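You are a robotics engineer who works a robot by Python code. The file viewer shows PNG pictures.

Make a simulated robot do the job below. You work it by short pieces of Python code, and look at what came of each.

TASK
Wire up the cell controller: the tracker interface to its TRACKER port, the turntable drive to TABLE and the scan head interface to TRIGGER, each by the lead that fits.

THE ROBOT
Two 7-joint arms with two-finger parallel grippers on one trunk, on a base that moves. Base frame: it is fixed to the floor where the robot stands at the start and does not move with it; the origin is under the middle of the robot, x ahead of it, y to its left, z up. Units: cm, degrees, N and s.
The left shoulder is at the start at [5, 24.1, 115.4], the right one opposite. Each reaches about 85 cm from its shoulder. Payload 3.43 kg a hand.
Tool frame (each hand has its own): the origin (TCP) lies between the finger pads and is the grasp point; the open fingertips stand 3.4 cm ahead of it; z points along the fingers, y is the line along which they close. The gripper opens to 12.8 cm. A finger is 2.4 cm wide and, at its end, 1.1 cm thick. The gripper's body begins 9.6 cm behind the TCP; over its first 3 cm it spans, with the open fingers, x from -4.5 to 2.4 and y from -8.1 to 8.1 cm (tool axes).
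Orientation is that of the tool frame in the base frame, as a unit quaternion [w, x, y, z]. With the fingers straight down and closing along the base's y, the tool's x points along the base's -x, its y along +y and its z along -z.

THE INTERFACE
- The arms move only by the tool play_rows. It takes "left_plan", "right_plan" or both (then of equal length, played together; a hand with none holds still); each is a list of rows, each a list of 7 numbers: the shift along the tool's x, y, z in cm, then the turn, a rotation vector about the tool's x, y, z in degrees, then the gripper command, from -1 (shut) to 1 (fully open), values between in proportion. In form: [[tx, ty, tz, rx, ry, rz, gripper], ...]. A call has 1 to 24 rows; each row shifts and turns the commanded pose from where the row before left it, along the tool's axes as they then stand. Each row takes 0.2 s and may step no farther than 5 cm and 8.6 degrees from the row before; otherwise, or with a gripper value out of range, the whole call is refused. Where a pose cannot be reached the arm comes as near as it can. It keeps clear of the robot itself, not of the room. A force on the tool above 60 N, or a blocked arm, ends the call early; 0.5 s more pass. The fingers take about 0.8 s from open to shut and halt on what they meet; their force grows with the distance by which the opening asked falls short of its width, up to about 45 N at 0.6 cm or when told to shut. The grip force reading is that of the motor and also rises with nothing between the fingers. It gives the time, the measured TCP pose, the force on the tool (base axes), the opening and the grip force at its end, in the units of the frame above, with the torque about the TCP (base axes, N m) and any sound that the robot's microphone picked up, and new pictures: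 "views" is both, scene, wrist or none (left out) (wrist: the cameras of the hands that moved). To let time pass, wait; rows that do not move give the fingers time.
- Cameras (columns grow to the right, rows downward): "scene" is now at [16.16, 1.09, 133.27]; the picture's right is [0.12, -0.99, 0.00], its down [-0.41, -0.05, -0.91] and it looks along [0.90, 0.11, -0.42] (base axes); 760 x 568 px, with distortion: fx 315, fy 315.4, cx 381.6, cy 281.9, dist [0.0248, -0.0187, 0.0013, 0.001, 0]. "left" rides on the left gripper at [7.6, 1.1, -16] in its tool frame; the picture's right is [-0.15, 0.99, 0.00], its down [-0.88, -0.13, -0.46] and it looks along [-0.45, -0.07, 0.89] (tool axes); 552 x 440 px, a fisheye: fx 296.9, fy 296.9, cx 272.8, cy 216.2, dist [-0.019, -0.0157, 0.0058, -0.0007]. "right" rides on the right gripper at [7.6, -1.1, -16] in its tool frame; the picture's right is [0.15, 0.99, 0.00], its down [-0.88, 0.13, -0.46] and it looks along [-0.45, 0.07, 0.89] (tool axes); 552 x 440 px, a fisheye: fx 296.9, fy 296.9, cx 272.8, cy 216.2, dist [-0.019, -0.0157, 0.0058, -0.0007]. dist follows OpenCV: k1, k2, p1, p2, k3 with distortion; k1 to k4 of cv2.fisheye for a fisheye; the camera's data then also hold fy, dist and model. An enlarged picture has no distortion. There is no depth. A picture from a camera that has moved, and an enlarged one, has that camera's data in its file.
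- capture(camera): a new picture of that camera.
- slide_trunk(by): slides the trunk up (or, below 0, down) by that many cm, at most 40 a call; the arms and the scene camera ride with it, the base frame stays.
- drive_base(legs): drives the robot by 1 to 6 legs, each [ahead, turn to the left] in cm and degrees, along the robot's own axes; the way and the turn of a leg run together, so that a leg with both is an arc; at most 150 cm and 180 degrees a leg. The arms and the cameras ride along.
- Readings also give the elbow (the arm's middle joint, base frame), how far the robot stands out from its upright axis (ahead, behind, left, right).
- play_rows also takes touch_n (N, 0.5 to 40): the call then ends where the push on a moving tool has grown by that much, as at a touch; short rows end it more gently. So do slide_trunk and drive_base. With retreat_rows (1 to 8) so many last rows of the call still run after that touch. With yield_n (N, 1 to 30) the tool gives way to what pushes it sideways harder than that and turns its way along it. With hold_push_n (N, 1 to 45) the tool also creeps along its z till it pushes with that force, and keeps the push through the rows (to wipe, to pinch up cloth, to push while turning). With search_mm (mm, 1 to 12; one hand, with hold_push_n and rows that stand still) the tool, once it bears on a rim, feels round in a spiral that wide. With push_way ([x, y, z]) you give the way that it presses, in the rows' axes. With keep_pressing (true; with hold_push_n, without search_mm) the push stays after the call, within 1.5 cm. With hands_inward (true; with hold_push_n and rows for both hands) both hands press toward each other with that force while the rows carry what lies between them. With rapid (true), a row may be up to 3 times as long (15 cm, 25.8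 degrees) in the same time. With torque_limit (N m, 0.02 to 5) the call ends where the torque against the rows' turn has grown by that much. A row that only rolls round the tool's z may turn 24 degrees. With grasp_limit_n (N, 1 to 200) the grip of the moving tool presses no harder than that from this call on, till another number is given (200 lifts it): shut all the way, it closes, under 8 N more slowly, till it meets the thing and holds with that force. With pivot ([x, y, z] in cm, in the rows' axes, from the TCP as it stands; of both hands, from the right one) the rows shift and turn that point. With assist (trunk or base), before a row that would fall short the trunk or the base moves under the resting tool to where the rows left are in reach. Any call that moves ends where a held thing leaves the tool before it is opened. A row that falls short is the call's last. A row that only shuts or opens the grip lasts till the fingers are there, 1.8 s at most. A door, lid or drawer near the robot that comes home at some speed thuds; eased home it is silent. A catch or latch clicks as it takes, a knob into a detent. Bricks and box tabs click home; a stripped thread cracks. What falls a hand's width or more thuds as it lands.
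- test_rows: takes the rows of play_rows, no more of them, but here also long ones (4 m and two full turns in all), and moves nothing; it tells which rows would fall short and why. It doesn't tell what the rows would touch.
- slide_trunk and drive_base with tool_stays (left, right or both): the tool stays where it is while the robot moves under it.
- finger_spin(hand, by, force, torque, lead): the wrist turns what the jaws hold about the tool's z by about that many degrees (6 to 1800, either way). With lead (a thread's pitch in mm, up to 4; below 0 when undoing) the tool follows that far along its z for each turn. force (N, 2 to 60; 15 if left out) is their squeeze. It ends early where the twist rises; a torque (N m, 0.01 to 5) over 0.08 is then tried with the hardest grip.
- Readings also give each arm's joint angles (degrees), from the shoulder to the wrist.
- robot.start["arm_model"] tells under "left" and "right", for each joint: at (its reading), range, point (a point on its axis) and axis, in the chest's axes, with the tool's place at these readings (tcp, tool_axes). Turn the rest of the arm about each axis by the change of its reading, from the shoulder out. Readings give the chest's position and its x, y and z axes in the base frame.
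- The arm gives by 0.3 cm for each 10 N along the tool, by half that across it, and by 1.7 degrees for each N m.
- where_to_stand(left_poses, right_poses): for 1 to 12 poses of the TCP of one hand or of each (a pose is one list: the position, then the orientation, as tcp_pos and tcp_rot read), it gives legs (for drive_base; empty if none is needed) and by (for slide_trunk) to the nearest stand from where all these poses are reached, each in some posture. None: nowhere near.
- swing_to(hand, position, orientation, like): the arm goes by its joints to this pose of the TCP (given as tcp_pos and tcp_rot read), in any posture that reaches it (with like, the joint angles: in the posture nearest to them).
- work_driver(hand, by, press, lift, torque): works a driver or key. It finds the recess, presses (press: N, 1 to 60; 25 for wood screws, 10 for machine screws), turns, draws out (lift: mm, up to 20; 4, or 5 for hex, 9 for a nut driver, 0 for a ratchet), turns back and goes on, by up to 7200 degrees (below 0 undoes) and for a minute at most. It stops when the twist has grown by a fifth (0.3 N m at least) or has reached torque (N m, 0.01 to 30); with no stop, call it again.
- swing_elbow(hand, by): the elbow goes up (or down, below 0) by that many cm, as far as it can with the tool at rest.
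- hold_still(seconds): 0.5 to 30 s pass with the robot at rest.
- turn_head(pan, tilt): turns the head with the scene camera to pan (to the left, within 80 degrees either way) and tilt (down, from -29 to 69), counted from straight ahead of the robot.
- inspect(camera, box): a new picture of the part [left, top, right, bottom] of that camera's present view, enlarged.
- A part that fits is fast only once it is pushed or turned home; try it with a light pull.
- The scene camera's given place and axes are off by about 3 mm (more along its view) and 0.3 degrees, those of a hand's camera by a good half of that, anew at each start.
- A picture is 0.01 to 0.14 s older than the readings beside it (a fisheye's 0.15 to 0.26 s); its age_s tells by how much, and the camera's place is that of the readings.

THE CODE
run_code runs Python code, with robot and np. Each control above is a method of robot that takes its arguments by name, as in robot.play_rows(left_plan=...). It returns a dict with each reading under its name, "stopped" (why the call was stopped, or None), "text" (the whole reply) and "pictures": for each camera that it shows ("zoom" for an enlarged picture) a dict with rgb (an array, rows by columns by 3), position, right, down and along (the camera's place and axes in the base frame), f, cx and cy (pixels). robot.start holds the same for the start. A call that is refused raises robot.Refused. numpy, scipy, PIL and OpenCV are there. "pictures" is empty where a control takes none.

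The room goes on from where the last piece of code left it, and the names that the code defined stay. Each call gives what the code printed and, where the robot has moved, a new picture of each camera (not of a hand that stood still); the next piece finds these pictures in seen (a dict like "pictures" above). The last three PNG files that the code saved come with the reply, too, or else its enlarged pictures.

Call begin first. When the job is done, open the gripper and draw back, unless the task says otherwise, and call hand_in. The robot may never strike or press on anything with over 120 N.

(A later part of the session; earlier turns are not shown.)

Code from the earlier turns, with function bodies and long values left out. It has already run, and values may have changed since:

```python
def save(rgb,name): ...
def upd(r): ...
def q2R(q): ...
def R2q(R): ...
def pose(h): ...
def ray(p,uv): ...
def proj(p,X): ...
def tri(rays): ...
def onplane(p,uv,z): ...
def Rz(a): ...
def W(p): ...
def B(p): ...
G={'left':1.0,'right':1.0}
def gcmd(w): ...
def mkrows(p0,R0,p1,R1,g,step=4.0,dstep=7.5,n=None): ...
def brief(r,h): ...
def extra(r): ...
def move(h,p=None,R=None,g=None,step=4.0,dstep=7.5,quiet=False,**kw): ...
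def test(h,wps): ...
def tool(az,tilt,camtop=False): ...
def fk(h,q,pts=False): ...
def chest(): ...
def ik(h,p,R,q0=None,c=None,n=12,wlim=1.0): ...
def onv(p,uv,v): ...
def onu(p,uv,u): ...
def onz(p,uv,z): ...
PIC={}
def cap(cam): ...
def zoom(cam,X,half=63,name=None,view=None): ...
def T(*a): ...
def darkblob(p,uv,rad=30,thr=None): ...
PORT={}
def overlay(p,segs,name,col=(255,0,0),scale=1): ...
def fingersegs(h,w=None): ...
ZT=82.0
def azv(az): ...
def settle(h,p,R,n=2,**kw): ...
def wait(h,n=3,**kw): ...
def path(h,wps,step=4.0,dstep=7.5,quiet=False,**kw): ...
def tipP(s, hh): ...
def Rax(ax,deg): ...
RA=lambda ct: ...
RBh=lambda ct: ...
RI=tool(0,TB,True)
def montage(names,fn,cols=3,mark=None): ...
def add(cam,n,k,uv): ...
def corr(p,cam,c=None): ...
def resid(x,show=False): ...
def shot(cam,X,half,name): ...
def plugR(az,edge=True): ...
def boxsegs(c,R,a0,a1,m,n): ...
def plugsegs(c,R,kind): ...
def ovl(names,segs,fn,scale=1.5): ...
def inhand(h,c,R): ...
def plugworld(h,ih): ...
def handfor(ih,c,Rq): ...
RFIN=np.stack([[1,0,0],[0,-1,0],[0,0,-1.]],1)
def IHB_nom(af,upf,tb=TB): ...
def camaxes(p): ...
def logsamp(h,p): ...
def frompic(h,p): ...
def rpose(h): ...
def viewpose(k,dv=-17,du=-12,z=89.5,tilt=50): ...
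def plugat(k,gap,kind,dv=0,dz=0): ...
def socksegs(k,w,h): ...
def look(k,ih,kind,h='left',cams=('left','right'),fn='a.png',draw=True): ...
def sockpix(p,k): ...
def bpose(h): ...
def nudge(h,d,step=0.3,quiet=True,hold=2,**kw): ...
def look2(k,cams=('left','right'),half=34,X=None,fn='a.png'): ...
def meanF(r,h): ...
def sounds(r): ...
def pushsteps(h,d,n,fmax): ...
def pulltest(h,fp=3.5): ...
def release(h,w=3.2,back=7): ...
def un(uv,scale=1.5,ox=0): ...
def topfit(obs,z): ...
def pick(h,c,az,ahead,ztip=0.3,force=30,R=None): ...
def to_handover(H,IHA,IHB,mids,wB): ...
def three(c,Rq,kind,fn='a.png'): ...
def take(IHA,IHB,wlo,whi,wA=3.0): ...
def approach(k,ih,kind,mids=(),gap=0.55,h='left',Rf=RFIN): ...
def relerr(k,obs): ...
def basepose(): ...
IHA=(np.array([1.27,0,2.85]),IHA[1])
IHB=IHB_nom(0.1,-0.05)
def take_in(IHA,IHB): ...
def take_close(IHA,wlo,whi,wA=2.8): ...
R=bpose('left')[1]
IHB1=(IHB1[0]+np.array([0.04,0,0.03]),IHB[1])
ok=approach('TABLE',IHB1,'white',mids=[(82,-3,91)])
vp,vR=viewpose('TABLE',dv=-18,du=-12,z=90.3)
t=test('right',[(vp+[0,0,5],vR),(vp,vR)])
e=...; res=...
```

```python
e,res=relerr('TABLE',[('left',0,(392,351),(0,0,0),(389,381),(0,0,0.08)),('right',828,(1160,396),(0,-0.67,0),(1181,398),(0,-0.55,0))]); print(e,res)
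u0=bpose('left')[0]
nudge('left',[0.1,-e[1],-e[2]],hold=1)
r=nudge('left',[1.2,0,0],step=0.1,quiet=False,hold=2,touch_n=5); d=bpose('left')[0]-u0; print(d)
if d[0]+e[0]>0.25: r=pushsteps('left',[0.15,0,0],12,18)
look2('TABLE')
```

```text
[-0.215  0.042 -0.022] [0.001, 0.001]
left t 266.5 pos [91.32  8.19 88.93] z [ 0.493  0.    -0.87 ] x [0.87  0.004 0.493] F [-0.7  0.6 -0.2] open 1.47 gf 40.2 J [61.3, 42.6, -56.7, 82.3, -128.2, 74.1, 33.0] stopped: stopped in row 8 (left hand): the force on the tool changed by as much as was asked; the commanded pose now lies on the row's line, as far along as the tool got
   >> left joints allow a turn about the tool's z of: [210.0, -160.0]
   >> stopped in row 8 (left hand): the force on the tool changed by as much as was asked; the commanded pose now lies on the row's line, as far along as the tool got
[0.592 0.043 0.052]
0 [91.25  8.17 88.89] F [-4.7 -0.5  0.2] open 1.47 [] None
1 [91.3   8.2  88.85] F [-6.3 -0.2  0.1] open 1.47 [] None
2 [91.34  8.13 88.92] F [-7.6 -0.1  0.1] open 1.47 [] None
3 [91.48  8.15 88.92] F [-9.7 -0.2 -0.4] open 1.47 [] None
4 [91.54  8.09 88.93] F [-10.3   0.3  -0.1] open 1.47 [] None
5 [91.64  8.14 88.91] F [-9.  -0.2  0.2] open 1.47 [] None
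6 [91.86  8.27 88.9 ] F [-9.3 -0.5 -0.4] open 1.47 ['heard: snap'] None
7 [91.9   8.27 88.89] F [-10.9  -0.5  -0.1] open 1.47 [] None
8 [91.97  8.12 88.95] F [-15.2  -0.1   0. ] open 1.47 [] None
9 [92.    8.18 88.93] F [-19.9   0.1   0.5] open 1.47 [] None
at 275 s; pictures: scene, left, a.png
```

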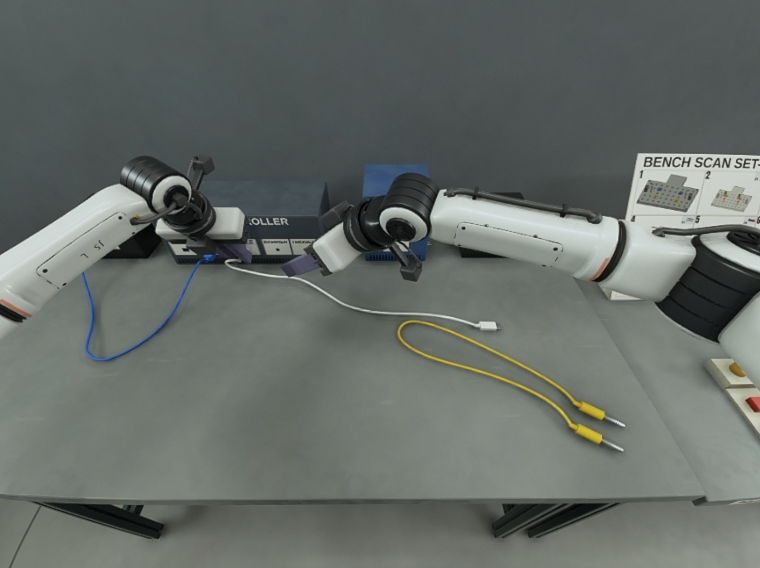

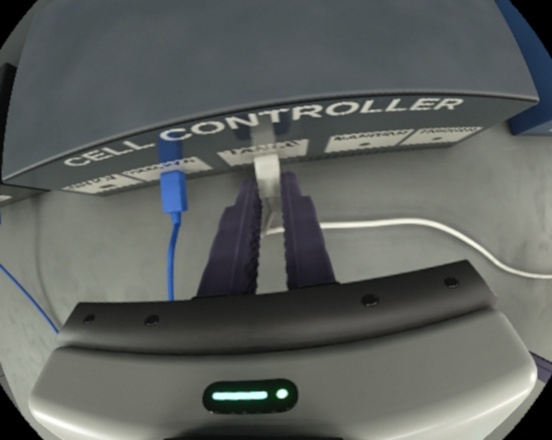

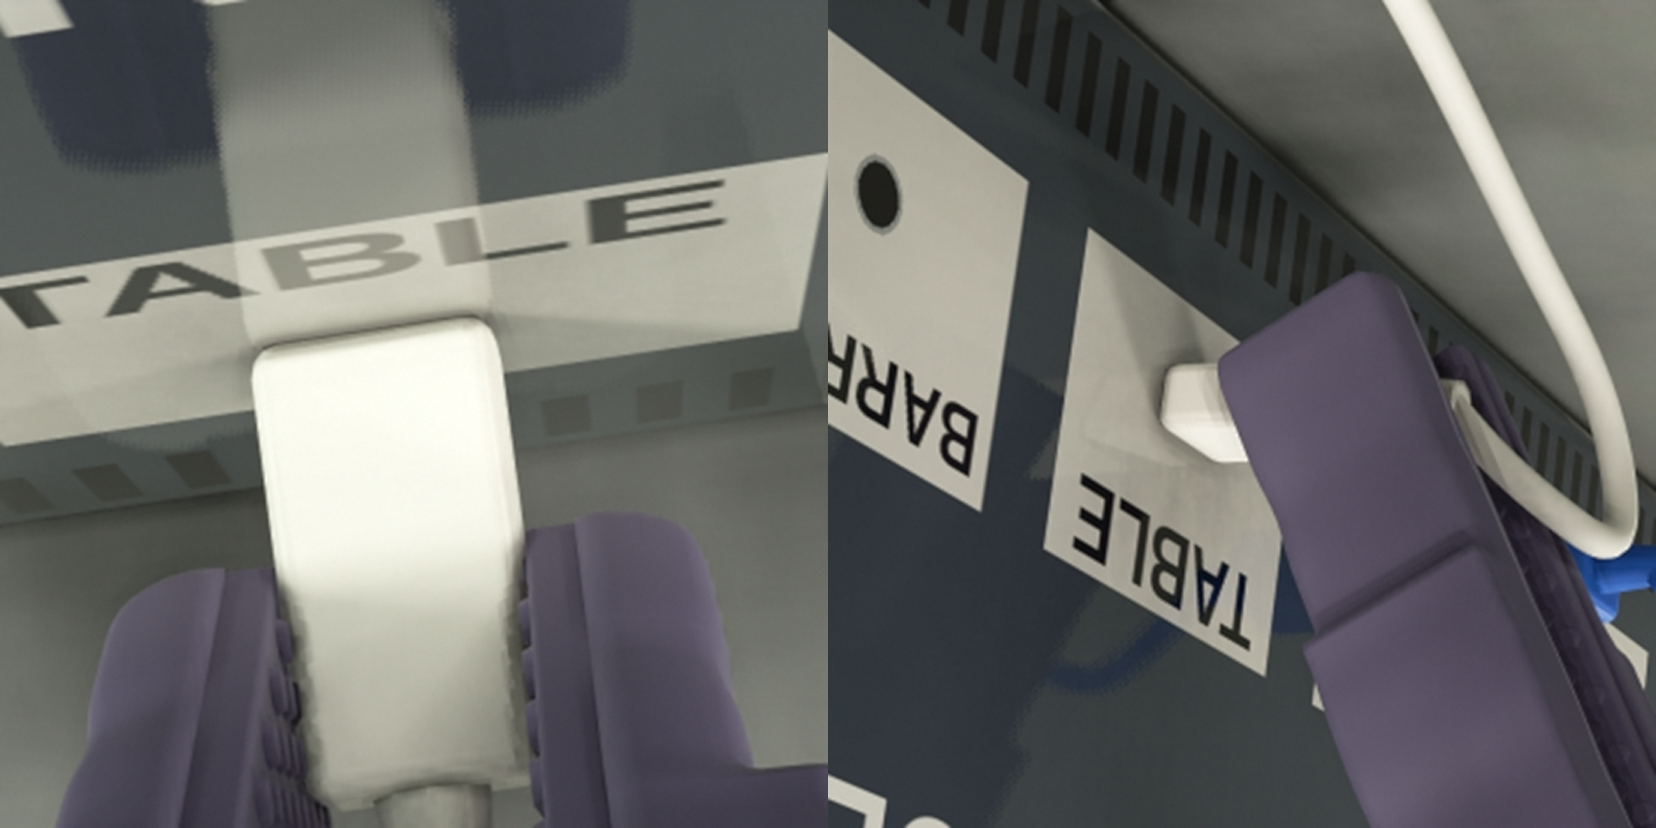

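```python
pulltest('left',2.8)
release('left')
look2('TABLE',half=46,X=PORT['TABLE']+[-1.5,0,0],fn='b.png')
r=move('left',[79,8,102],RI)
v=corr(cap('scene'),'scene'); g=onz(v,(489,326),82.7); print(g)
Rp=tool(-92,0,False); hp=np.r_[g[:2]+[0,-1.4],91.5]
wp=[([80,-20,98],tool(20,25)),([78,-36,97],tool(-45,5)),(hp,Rp)]
t=test('right',wp)
if 'every' in t['text']:
    G['right']=gcmd(3.0); r=path('right',wp); wait('right',2)
    shot('right',g,46,'s2'); shot('scene',g,40,'s1'); ovl(['s1','s2'],[],'a.png')
```

```text
0 -0.35 [91.94  8.11 88.93] F [-13.7  -0.3   0.6] []
1 -0.35 [91.89  8.19 88.77] F [-2.8 -0.3 -0.1] []
2 -0.15 [91.85  8.18 88.84] F [ 0.4  1.2 -0.2] []
3 -0.07 [91.86  8.19 88.85] F [ 2.7  1.5 -0.3] []
4 -0.05 [91.86  8.18 88.85] F [2.4 2.1 0.3] []
5 -0.05 [91.85  8.18 88.84] F [ 4.5  1.6 -0.4] []
relaxed [-1.7  1.7 -0.1] [91.89  8.22 88.89] []
3.16 []
left t 287.2 pos [88.45  8.04 95.12] z [ 0.5    0.    -0.866] x [0.866 0.006 0.5  ] F [-0.7  0.9  1.1] open 3.16 gf 0.0 J [64.8, 47.0, -54.1, 92.2, -124.9, 82.8, 36.4] stopped: None
   >> left joints allow a turn about the tool's z of: [210.0, -160.0]
left t 288.7 pos [ 79.08   8.06 102.02] z [ 0.499 -0.002 -0.867] x [ 0.867 -0.002  0.499] F [-0.5  0.6  0. ] open 3.16 gf 0.1 J [66.7, 57.9, -47.9, 113.9, -115.5, 94.6, 45.0] stopped: None
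   >> left joints allow a turn about the tool's z of: [220.0, -140.0]
[ 78.153 -41.648  82.7  ]
every row is in reach
right t 293.8 pos [ 78.19 -43.02  91.38] z [ 0.003 -0.002 -1.   ] x [ 0.043  0.999 -0.002] F [ 0.2  0.  -0.7] open 2.96 gf 0.0 J [79.3, 39.4, -76.6, 88.7, 81.3, -96.3, 140.0] stopped: None
   >> right joints allow a turn about the tool's z of: [30.0, -310.0]
at 294 s; pictures: scene, right, left, b.png, a.png
```

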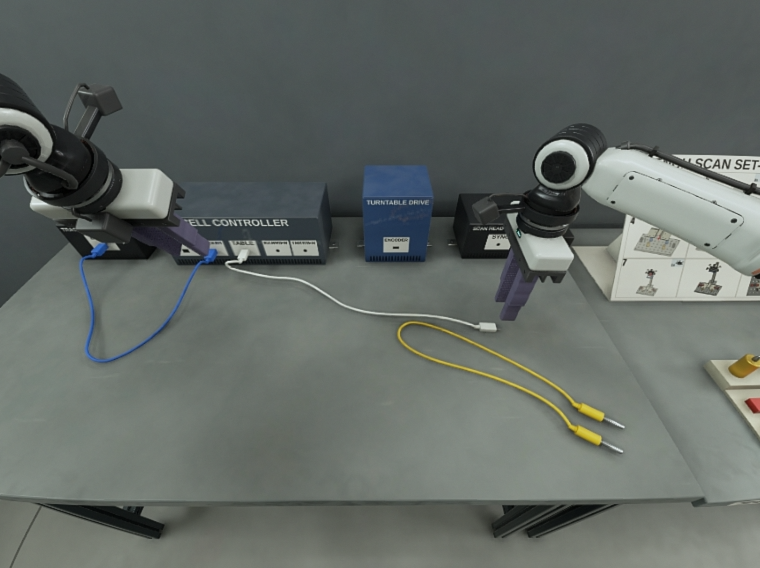

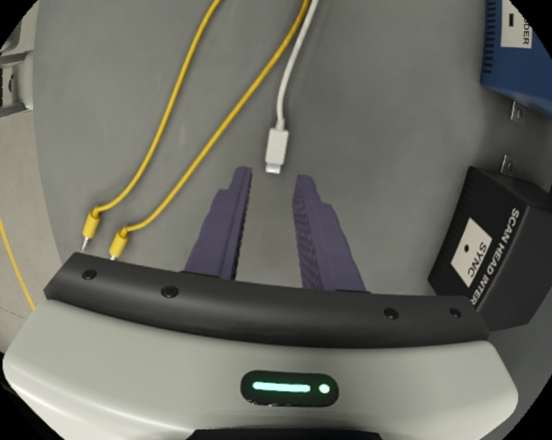

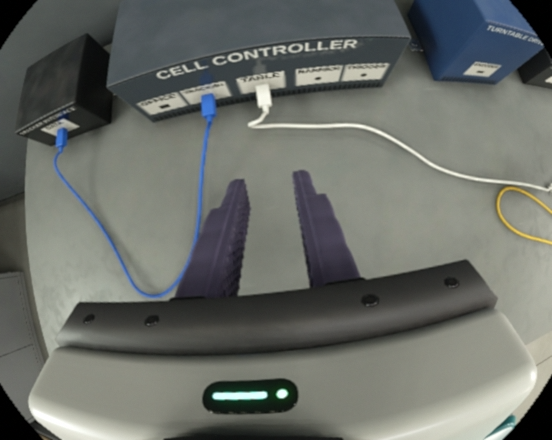

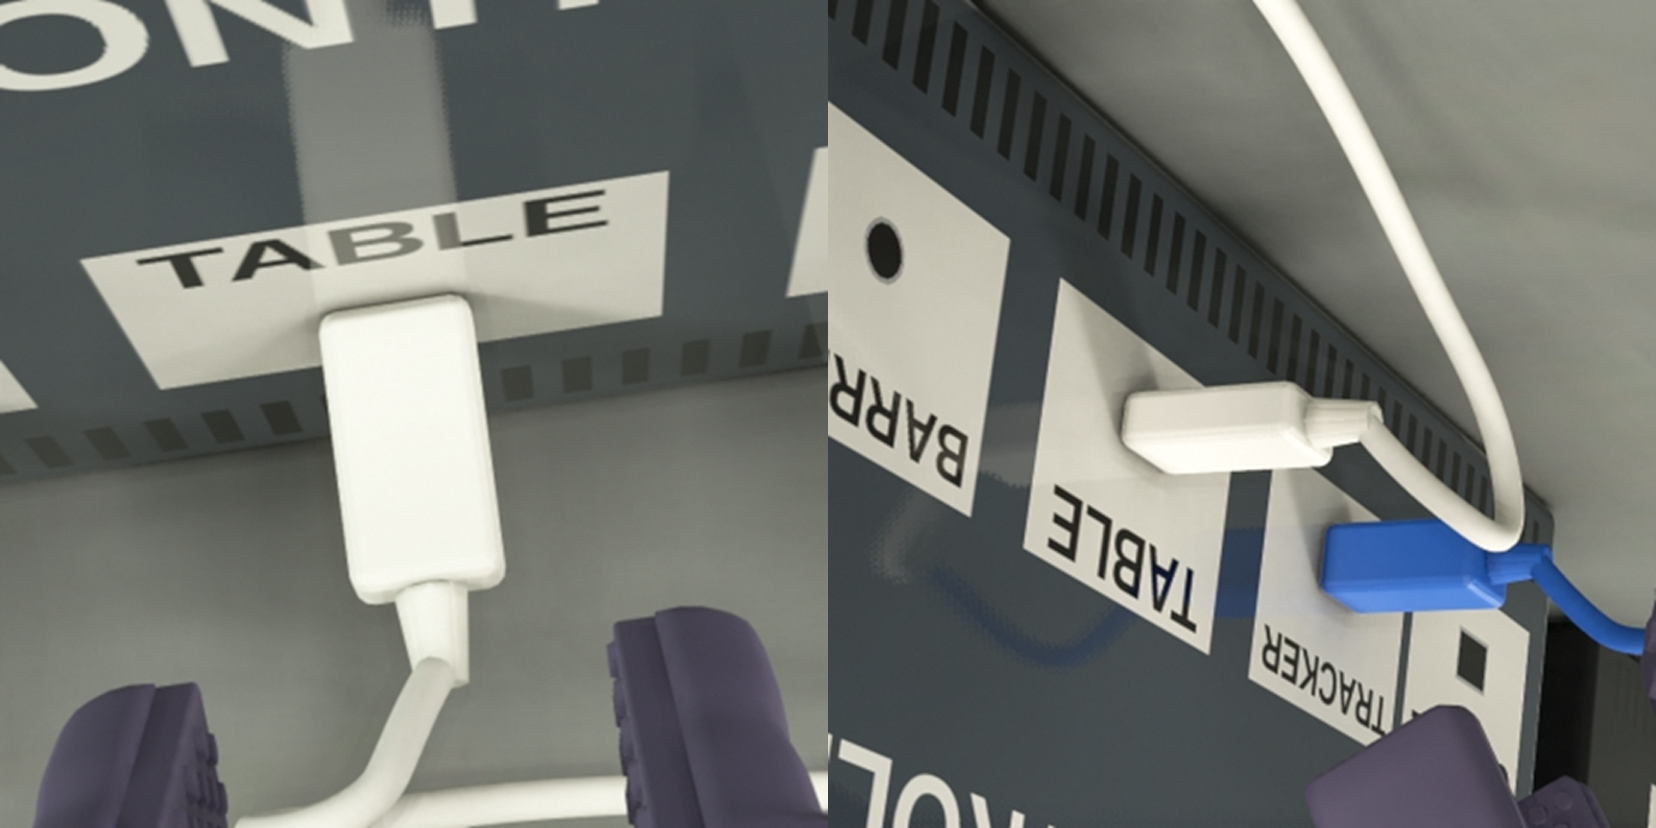

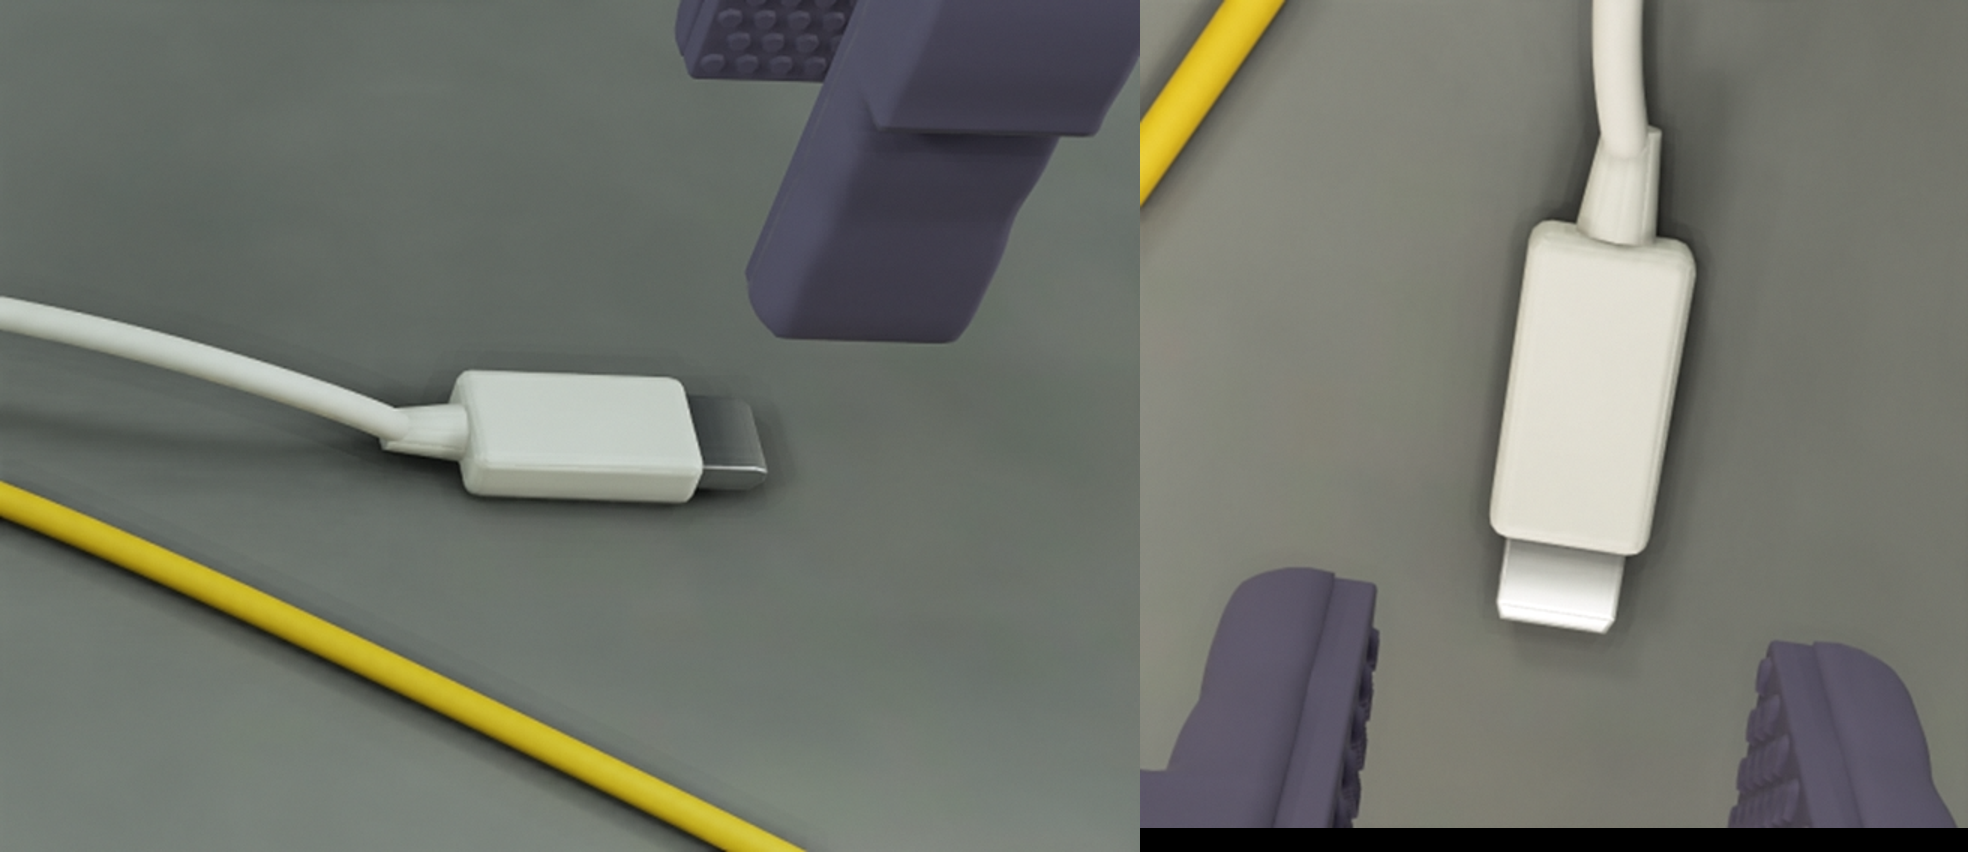

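```python
c,az=topfit([('s1',(467,417),(691,423),0),('s2',(1613,255),(1567,545),1140)],82.88); c[2]=82.45
def tiltpick_pose(c,az,a_rear,zgap,tb=30,ct=True):
    Rp=tool(az,tb,ct); corner=np.r_[(c+a_rear*azv(az))[:2],ZT+zgap]
    return corner-Rp@np.array([-1.15 if ct else 1.15,0,3.4]),Rp
pp,Rp=tiltpick_pose(c,az,-1.1,0.12); print(pp)
wpR=[([76,-52,99],tool(-45,5)),([72,-60,102],tool(20,20))]
t=test('right',wpR)
if 'every' in t['text']: r=path('right',wpR)
wpL=[([78,-16,98],tool(-45,30,True)),(pp+[0,0,5],Rp)]
t=test('left',wpL+[(pp,Rp)])
if 'every' in t['text']:
    G['left']=gcmd(3.2); r=path('left',wpL); wait('left',2)
    shot('left',c,46,'s2'); shot('scene',c,40,'s1'); ovl(['s1','s2'],plugsegs(c,plugR(az,False),'white'),'a.png')
```

```text
s1 [ 78.24 -41.46  82.88] -91.9 len 2.93
s2 [ 78.46 -41.37  82.88] -92.3 len 2.82
[ 78.417 -39.615  85.639]
every row is in reach
right t 297.9 pos [ 71.96 -59.99 102.01] z [ 0.319  0.125 -0.94 ] x [-0.882 -0.325 -0.342] F [1.1 0.7 0. ] open 2.96 gf 0.1 J [83.6, 80.2, -66.5, 110.5, 92.0, -86.6, 9.9] stopped: None
   >> right joints allow a turn about the tool's z of: [160.0, -180.0]
every row is in reach
left t 301.4 pos [ 78.21 -39.76  90.4 ] z [-0.022 -0.499 -0.867] x [-0.035 -0.866  0.499] F [0.6 0.3 0.4] open 3.16 gf 0.0 J [72.6, -9.0, -67.0, 53.4, -101.8, 74.8, -36.6] stopped: None
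   >> left joints allow a turn about the tool's z of: [130.0, -210.0]
at 302 s; pictures: scene, right, left, a.png
```

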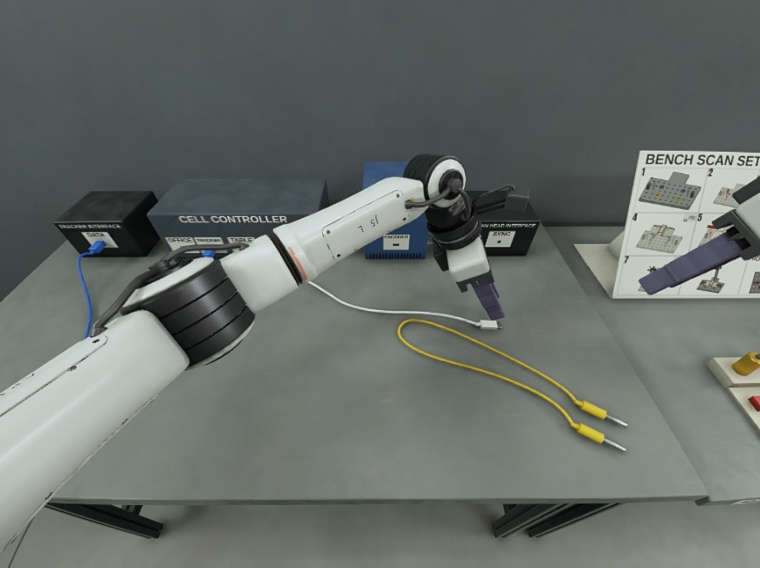

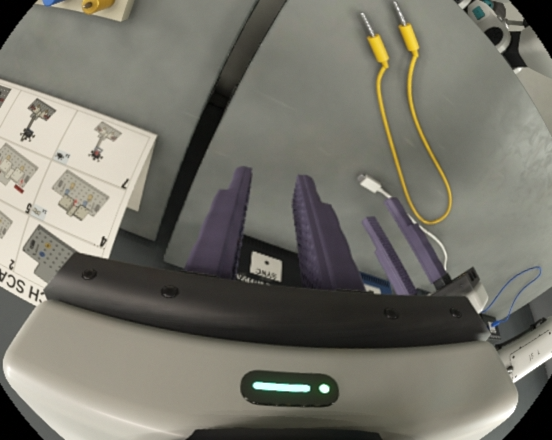

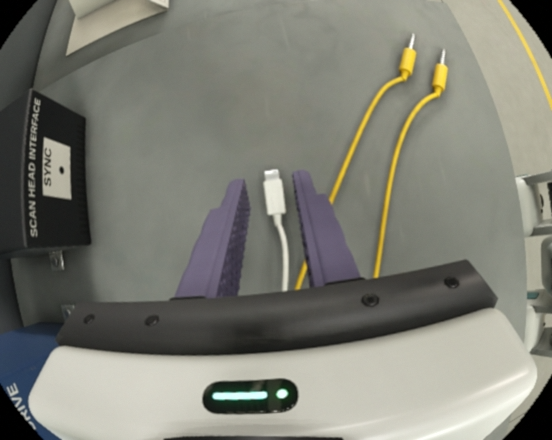

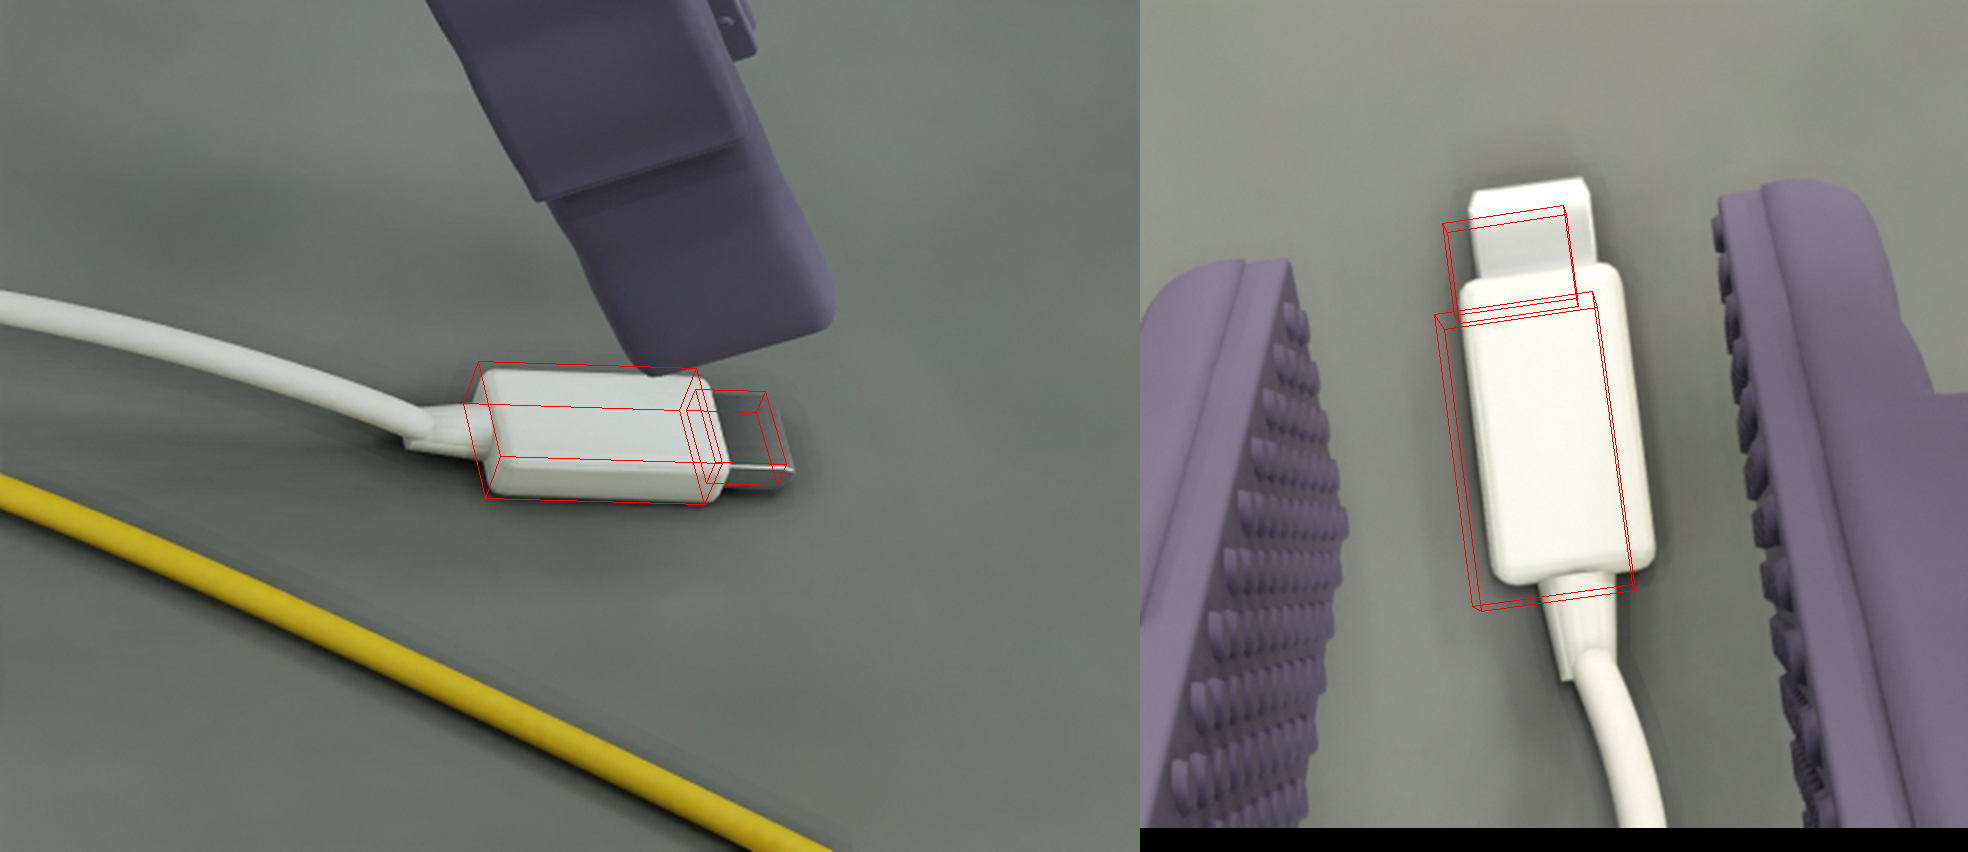

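```python
c=np.array([78.2,-41.6,82.45])
def tiltpick(h,c,az,a_rear,Rplug,tb=30,ct=True,force=40):
    pp,Rp=tiltpick_pose(c,az,a_rear,0.12,tb,ct)
    r=move(h,pp+[0,0,1.3],Rp,step=1,quiet=True); wait(h,1)
    r=move(h,pp+[0,0,0.5],Rp,step=0.4,quiet=True,touch_n=3); wait(h,1)
    print('before touch',(bpose(h)[0]-pp).round(2))
    r=nudge(h,[0,0,-0.9],step=0.1,touch_n=2.5,hold=1); print('touch',(bpose(h)[0]-pp).round(2))
    nudge(h,[0,0,0.08],hold=1)
    G[h]=-1; r=wait(h,1,grasp_limit_n=force); r=wait(h,3); brief(r,h)
    ih=inhand(h,c,Rplug); print(ih)
    r=nudge(h,[0,0,5],step=0.8)
    return ih
Rflat=Rz(np.radians(az))@RFIN
ih=tiltpick('left',c,az,-1.1,Rflat)
IHB1=(np.array([ih[0][0],0,ih[0][2]]),IHB[1])
c_,Rq=plugworld('left',IHB1); three(c_,Rq,'white')
```

```text
before touch [ 0.09 -0.05  0.34]
left t 307.1 pos [ 78.45 -39.84  85.53] z [-0.02  -0.5   -0.866] x [-0.037 -0.865  0.5  ] F [-0.7 -0.4  0.9] open 3.16 gf 0.0 J [68.7, -9.9, -69.1, 49.4, -102.8, 70.2, -40.6] stopped: stopped in row 9 (left hand): the force on the tool changed by as much as was asked; the commanded pose now lies on the row's line, as far along as the tool got
   >> left joints allow a turn about the tool's z of: [130.0, -210.0]
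   >> stopped in row 9 (left hand): the force on the tool changed by as much as was asked; the commanded pose now lies on the row's line, as far along as the tool got
touch [ 0.18 -0.04 -0.11]
left t 309.3 pos [ 78.43 -39.78  85.59] z [-0.02  -0.498 -0.867] x [-0.036 -0.866  0.499] F [-0.1  0.   1. ] open 1.48 gf 41.0 J [68.8, -9.9, -69.1, 49.5, -102.8, 70.3, -40.5] stopped: None
(array([0.014, 0.154, 3.635]), array([[ 0.867,  0.004, -0.499],
       [-0.005,  1.   ,  0.   ],
       [ 0.499,  0.002,  0.867]]))
at 311 s; pictures: scene, left, a.png
```

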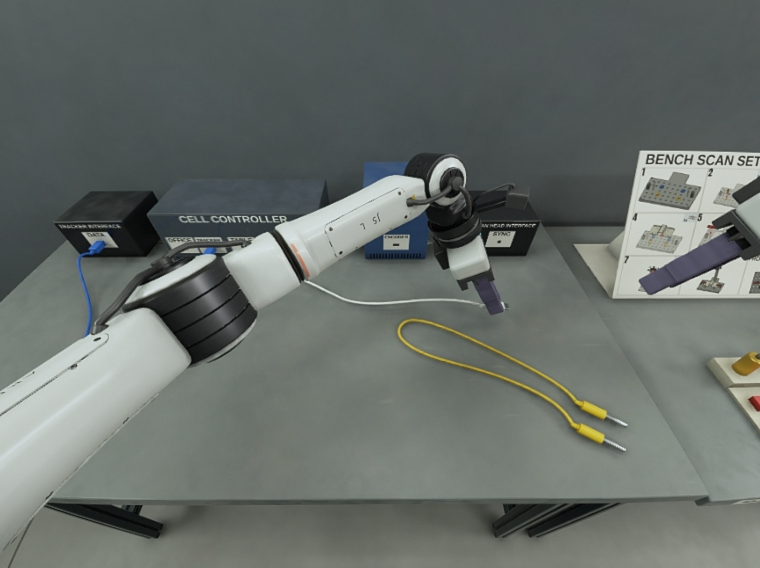

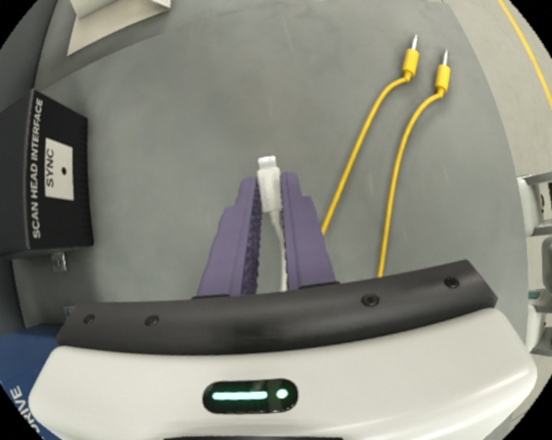

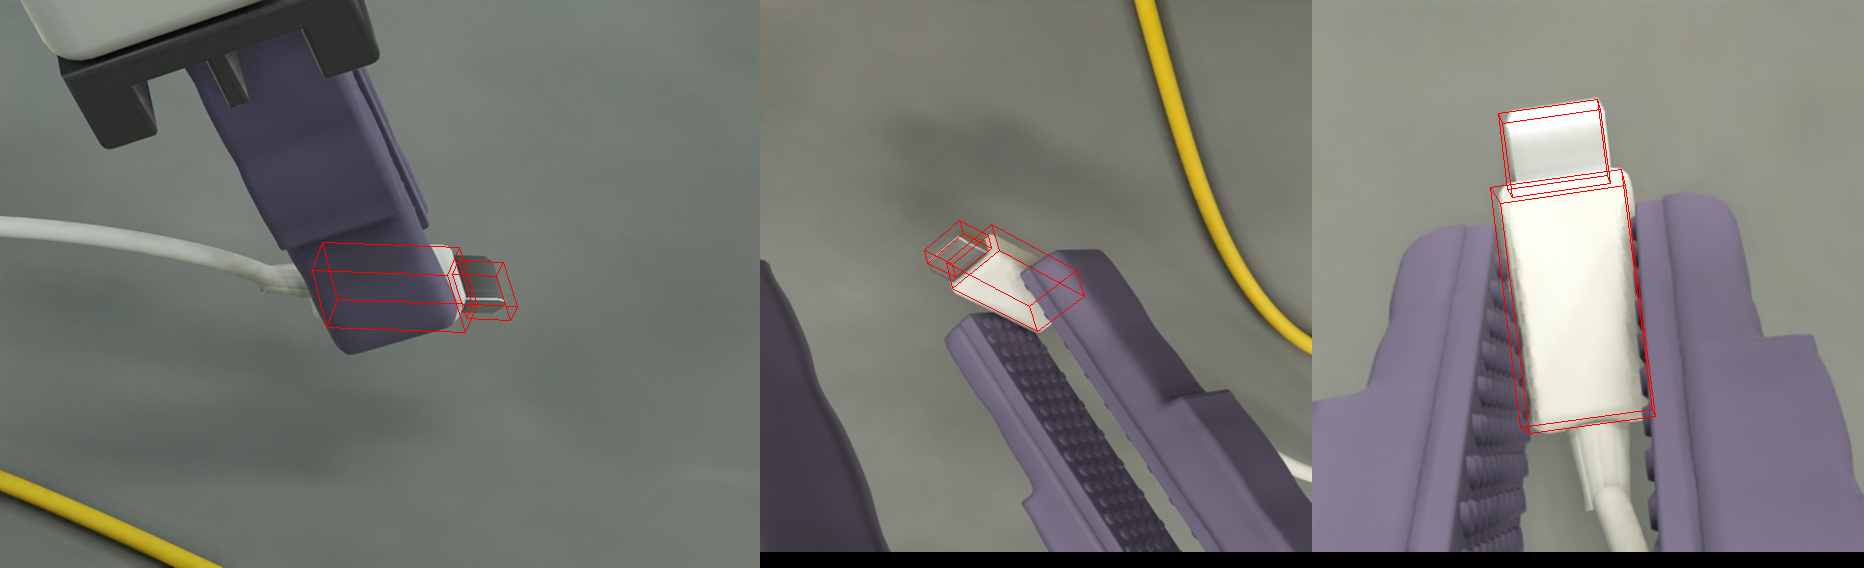

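```python
wp=[handfor(IHB1,np.array([80,-33,90.]),Rz(np.radians(-45))@RFIN),handfor(IHB1,np.array([84,-26,89.5]),RFIN)]
t=test('left',wp+[handfor(IHB1,plugat('ENCODER',-1.2,'white'),RFIN)])
if 'every' in t['text']:
    r=path('left',wp,step=2,dstep=5)
    ok=approach('ENCODER',IHB1,'white')
    vp,vR=viewpose('ENCODER',dv=-18,du=-12,z=91.5)
    t=test('right',[(vp+[0,0,4],vR),(vp,vR)])
    if ok and 'every' in t['text']:
        r=path('right',[(vp+[0,0,4],vR,gcmd(7)),(vp,vR)]); wait('right',1)
        look2('ENCODER')
```

```text
every row is in reach
left t 315.7 pos [ 82.08 -25.91  92.64] z [ 0.504  0.002 -0.864] x [0.864 0.001 0.504] F [ 0.1 -0.5 -0.5] open 1.48 gf 40.3 J [71.8, 2.4, -72.1, 84.0, -140.0, 95.6, 71.2] stopped: None
   >> left joints allow a turn about the tool's z of: [260.0, -110.0]
every row is in reach
left t 317.6 pos [ 91.5  -24.75  89.61] z [ 0.502 -0.004 -0.865] x [0.865 0.005 0.502] F [ 0.5  0.1 -0.6] open 1.48 gf 40.3 J [73.8, -2.8, -71.8, 57.3, -138.9, 79.5, 57.4] stopped: None
   >> left joints allow a turn about the tool's z of: [240.0, -120.0]
left t 318.9 pos [ 92.57 -24.75  89.59] z [ 0.5   -0.007 -0.866] x [ 0.866 -0.001  0.5  ] F [ 0.3  0.2 -0.4] open 1.48 gf 41.3 J [74.5, -4.2, -71.5, 52.9, -138.3, 77.5, 54.9] stopped: None
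   >> left joints allow a turn about the tool's z of: [230.0, -130.0]
every row is in reach
right t 321.4 pos [ 85.19 -42.75  91.27] z [ 0.424  0.639 -0.642] x [-0.352 -0.536 -0.767] F [-0.  -0.6  0. ] open 7.0 gf 0.0 J [62.0, 57.5, -66.9, 89.8, 104.6, -46.0, -39.6] stopped: None
   >> right joints allow a turn about the tool's z of: [240.0, -130.0]
at 322 s; pictures: scene, right, left, a.png
```

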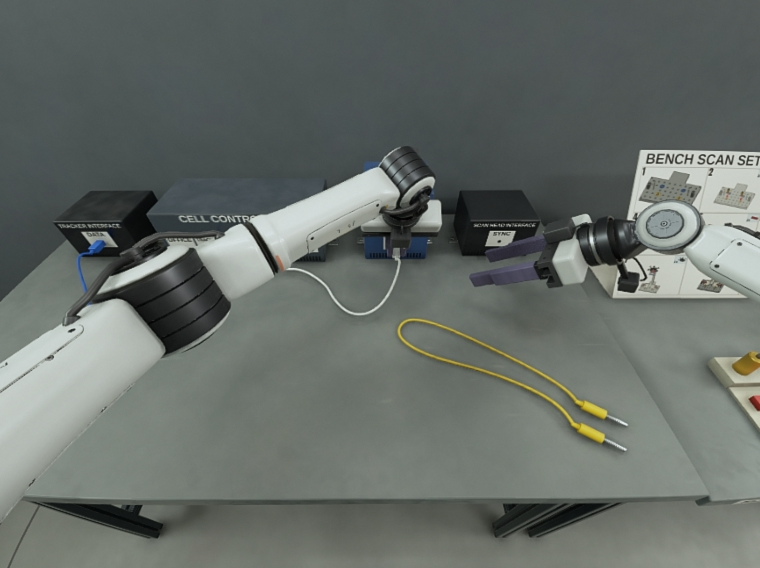

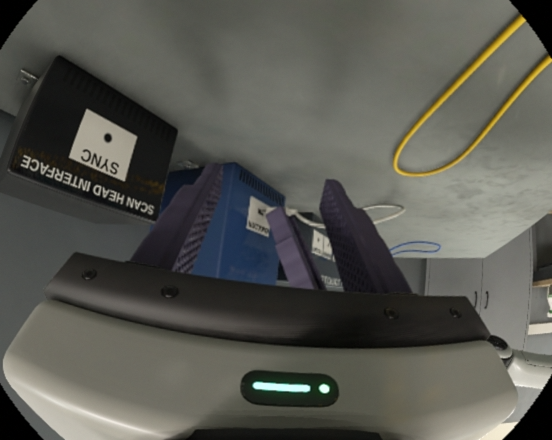

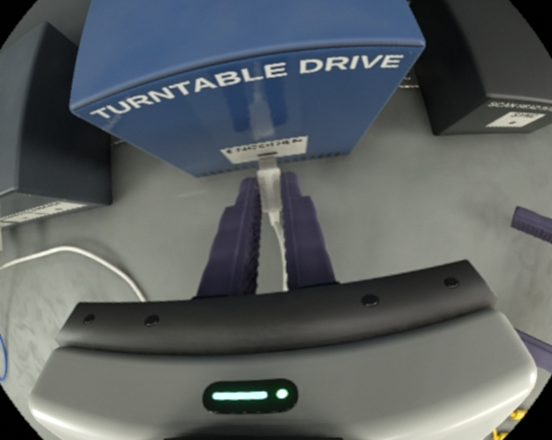

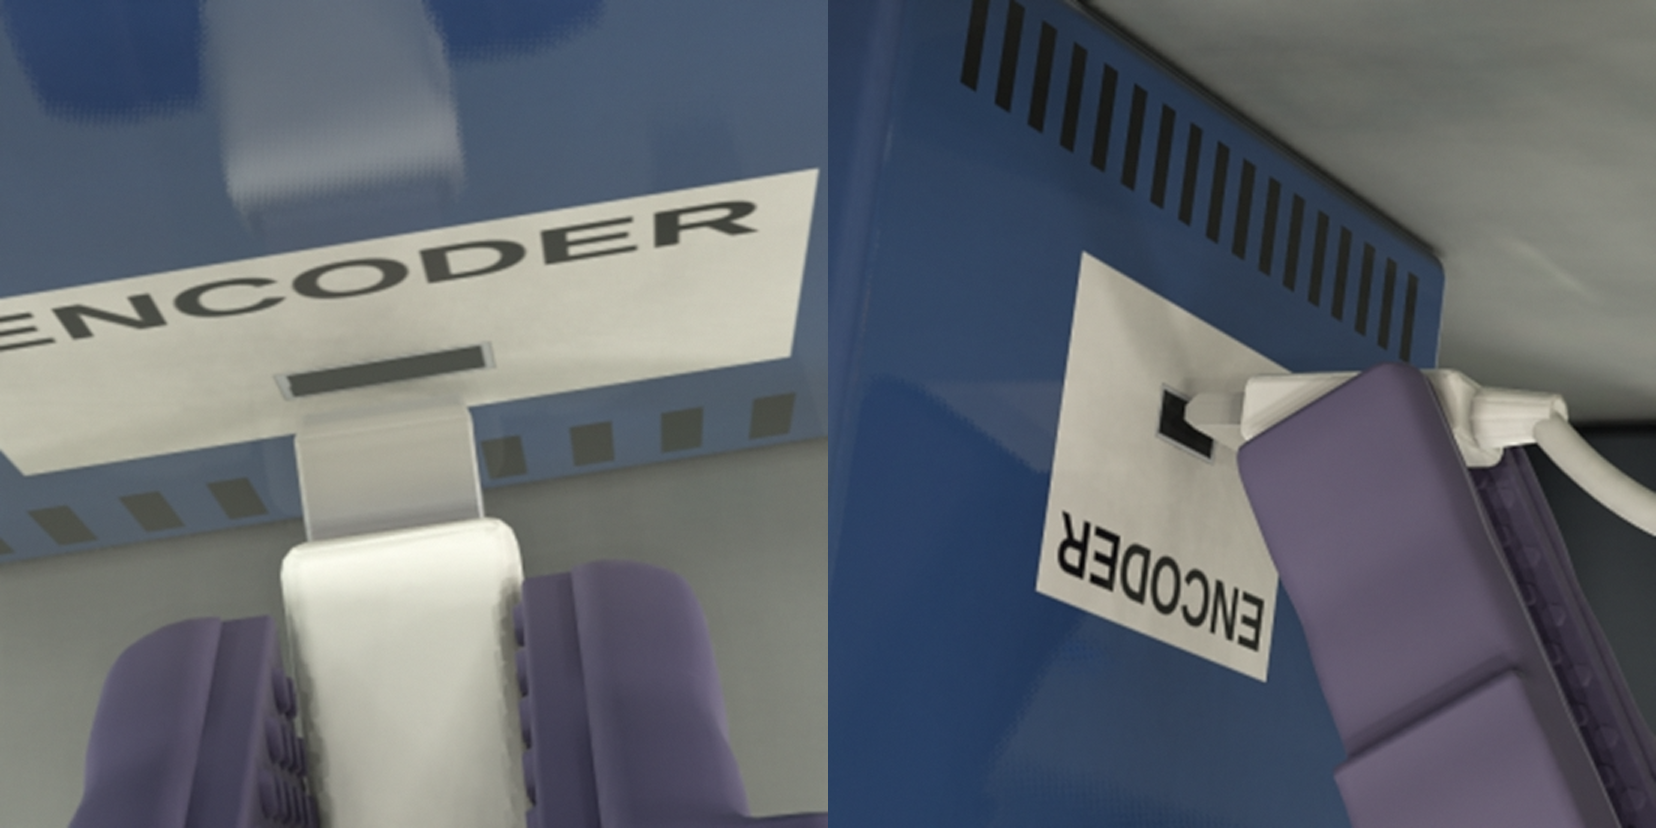

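```python
p=PIC['v_right']; P=PORT['ENCODER']
a,b=proj(p,[W(P+[-1.2,-0.75,-0.45]),W(P+[-3.7,-0.75,-0.45])]); print('expected slope',(b-a)*1.5)
e,res=relerr('ENCODER',[('left',0,(385,370),(0,0,0),(381,404),(0,0,0.08)),('right',828,(1163,408),(0,-0.67,0),(1185,411),(0,-0.55,0))]); print(e,res)
u0=bpose('left')[0]
nudge('left',[0.1,-e[1],-e[2]],hold=1)
r=nudge('left',[1.2,0,0],step=0.1,quiet=False,hold=2,touch_n=5); d=bpose('left')[0]-u0; print(d)
look2('ENCODER')
```

```text
expected slope [180.238  -4.47 ]
[-0.24   0.049 -0.   ] [0.009, 0.009]
left t 324.2 pos [ 93.15 -24.79  89.61] z [ 0.49  -0.    -0.872] x [ 0.872 -0.005  0.49 ] F [ 0.8 -0.1 -0.3] open 1.48 gf 40.7 J [75.6, -5.9, -71.2, 49.1, -137.4, 77.1, 53.1] stopped: stopped in row 7 (left hand): the force on the tool changed by as much as was asked; the commanded pose now lies on the row's line, as far along as the tool got
   >> left joints allow a turn about the tool's z of: [230.0, -130.0]
   >> stopped in row 7 (left hand): the force on the tool changed by as much as was asked; the commanded pose now lies on the row's line, as far along as the tool got
[ 0.503 -0.048 -0.043]
at 324 s; pictures: scene, left, a.png
```

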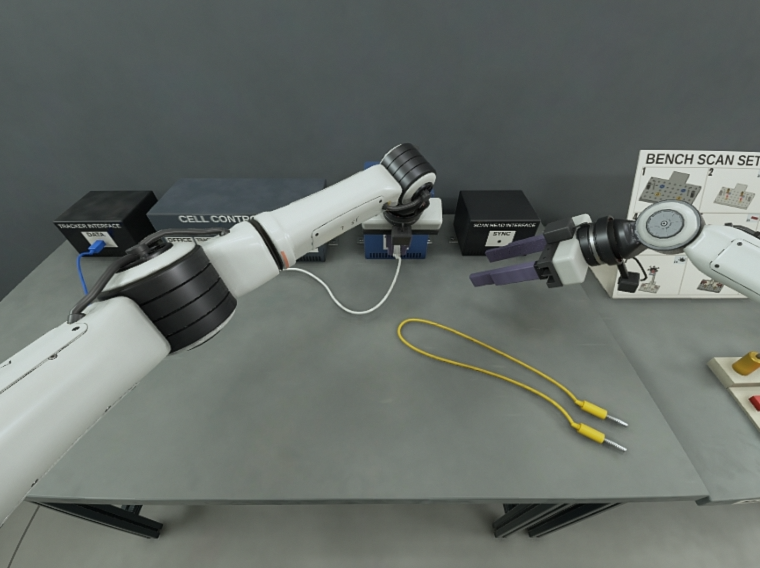

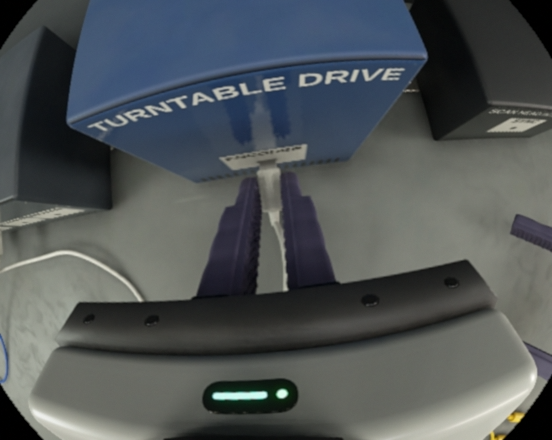

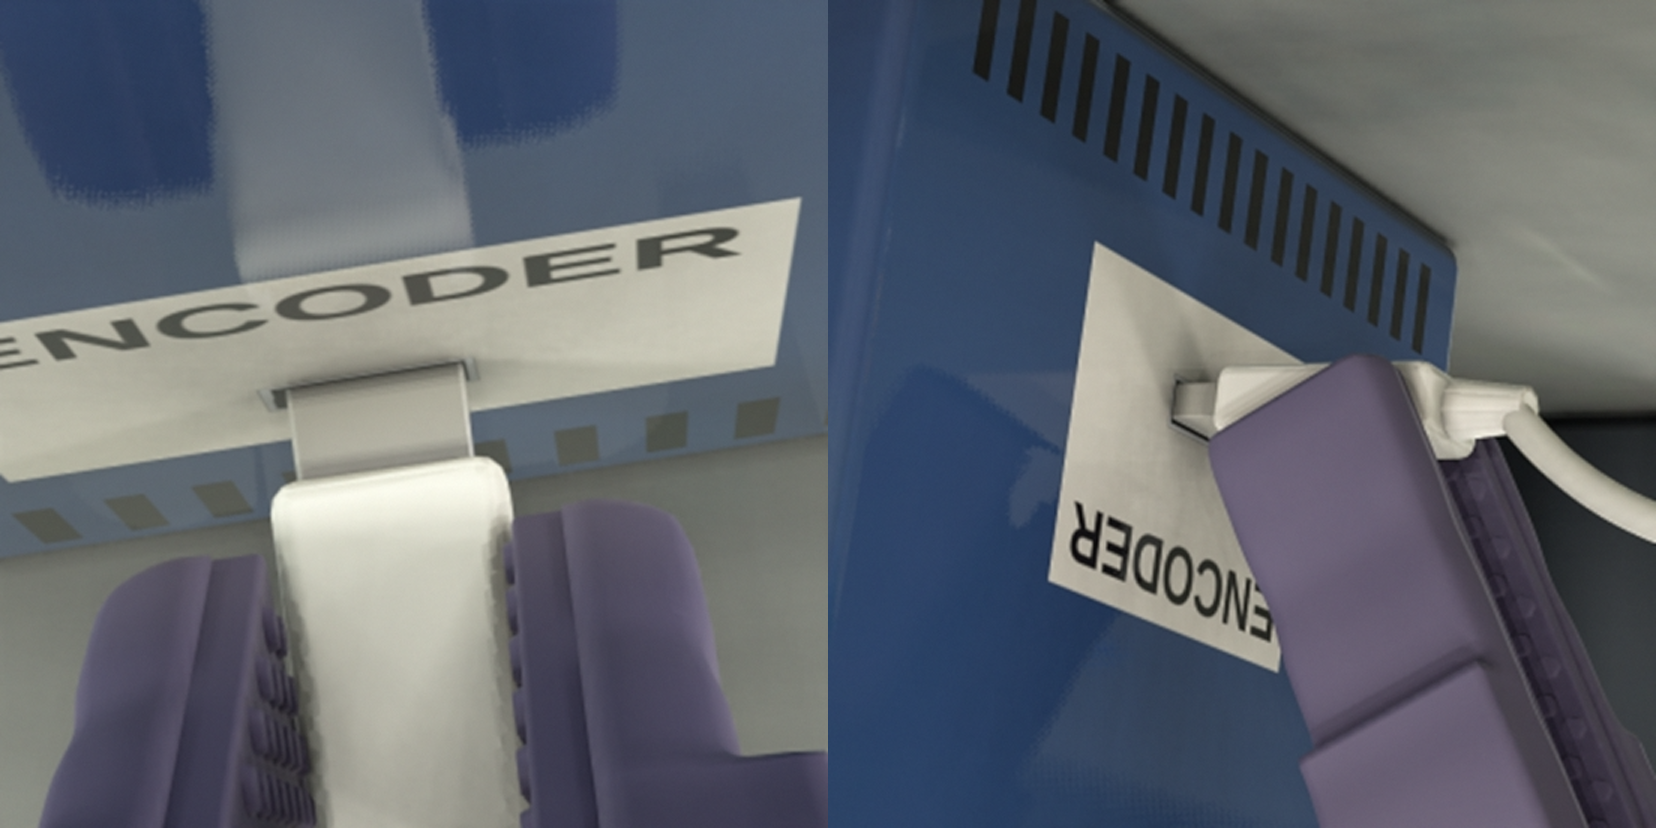

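```python
r=pushsteps('left',[0.15,0,0],13,17)
look2('ENCODER')
```

```text
0 [ 93.15 -24.82  89.66] F [-4.2 -0.2  1.6] open 1.48 [] None
1 [ 93.18 -24.87  89.69] F [-6.8  1.3  2.2] open 1.48 [] None
2 [ 93.25 -24.9   89.61] F [-7.7  2.   2.3] open 1.48 [] None
3 [ 93.36 -24.84  89.73] F [-9.3  1.6  0.5] open 1.48 [] None
4 [ 93.4  -24.84  89.72] F [-11.    1.6   2.6] open 1.48 [] None
5 [ 93.59 -24.86  89.73] F [-10.8   1.5   1.8] open 1.48 [] None
6 [ 93.76 -24.86  89.64] F [-9.2  1.4  1.5] open 1.48 ['heard: snap'] None
7 [ 93.82 -24.91  89.72] F [-12.    2.    0.7] open 1.48 [] None
8 [ 93.81 -24.85  89.74] F [-15.6   2.2   1.9] open 1.48 [] None
9 [ 93.86 -24.93  89.68] F [-19.2   2.9   3.4] open 1.48 [] None
at 333 s; pictures: scene, left, a.png
```

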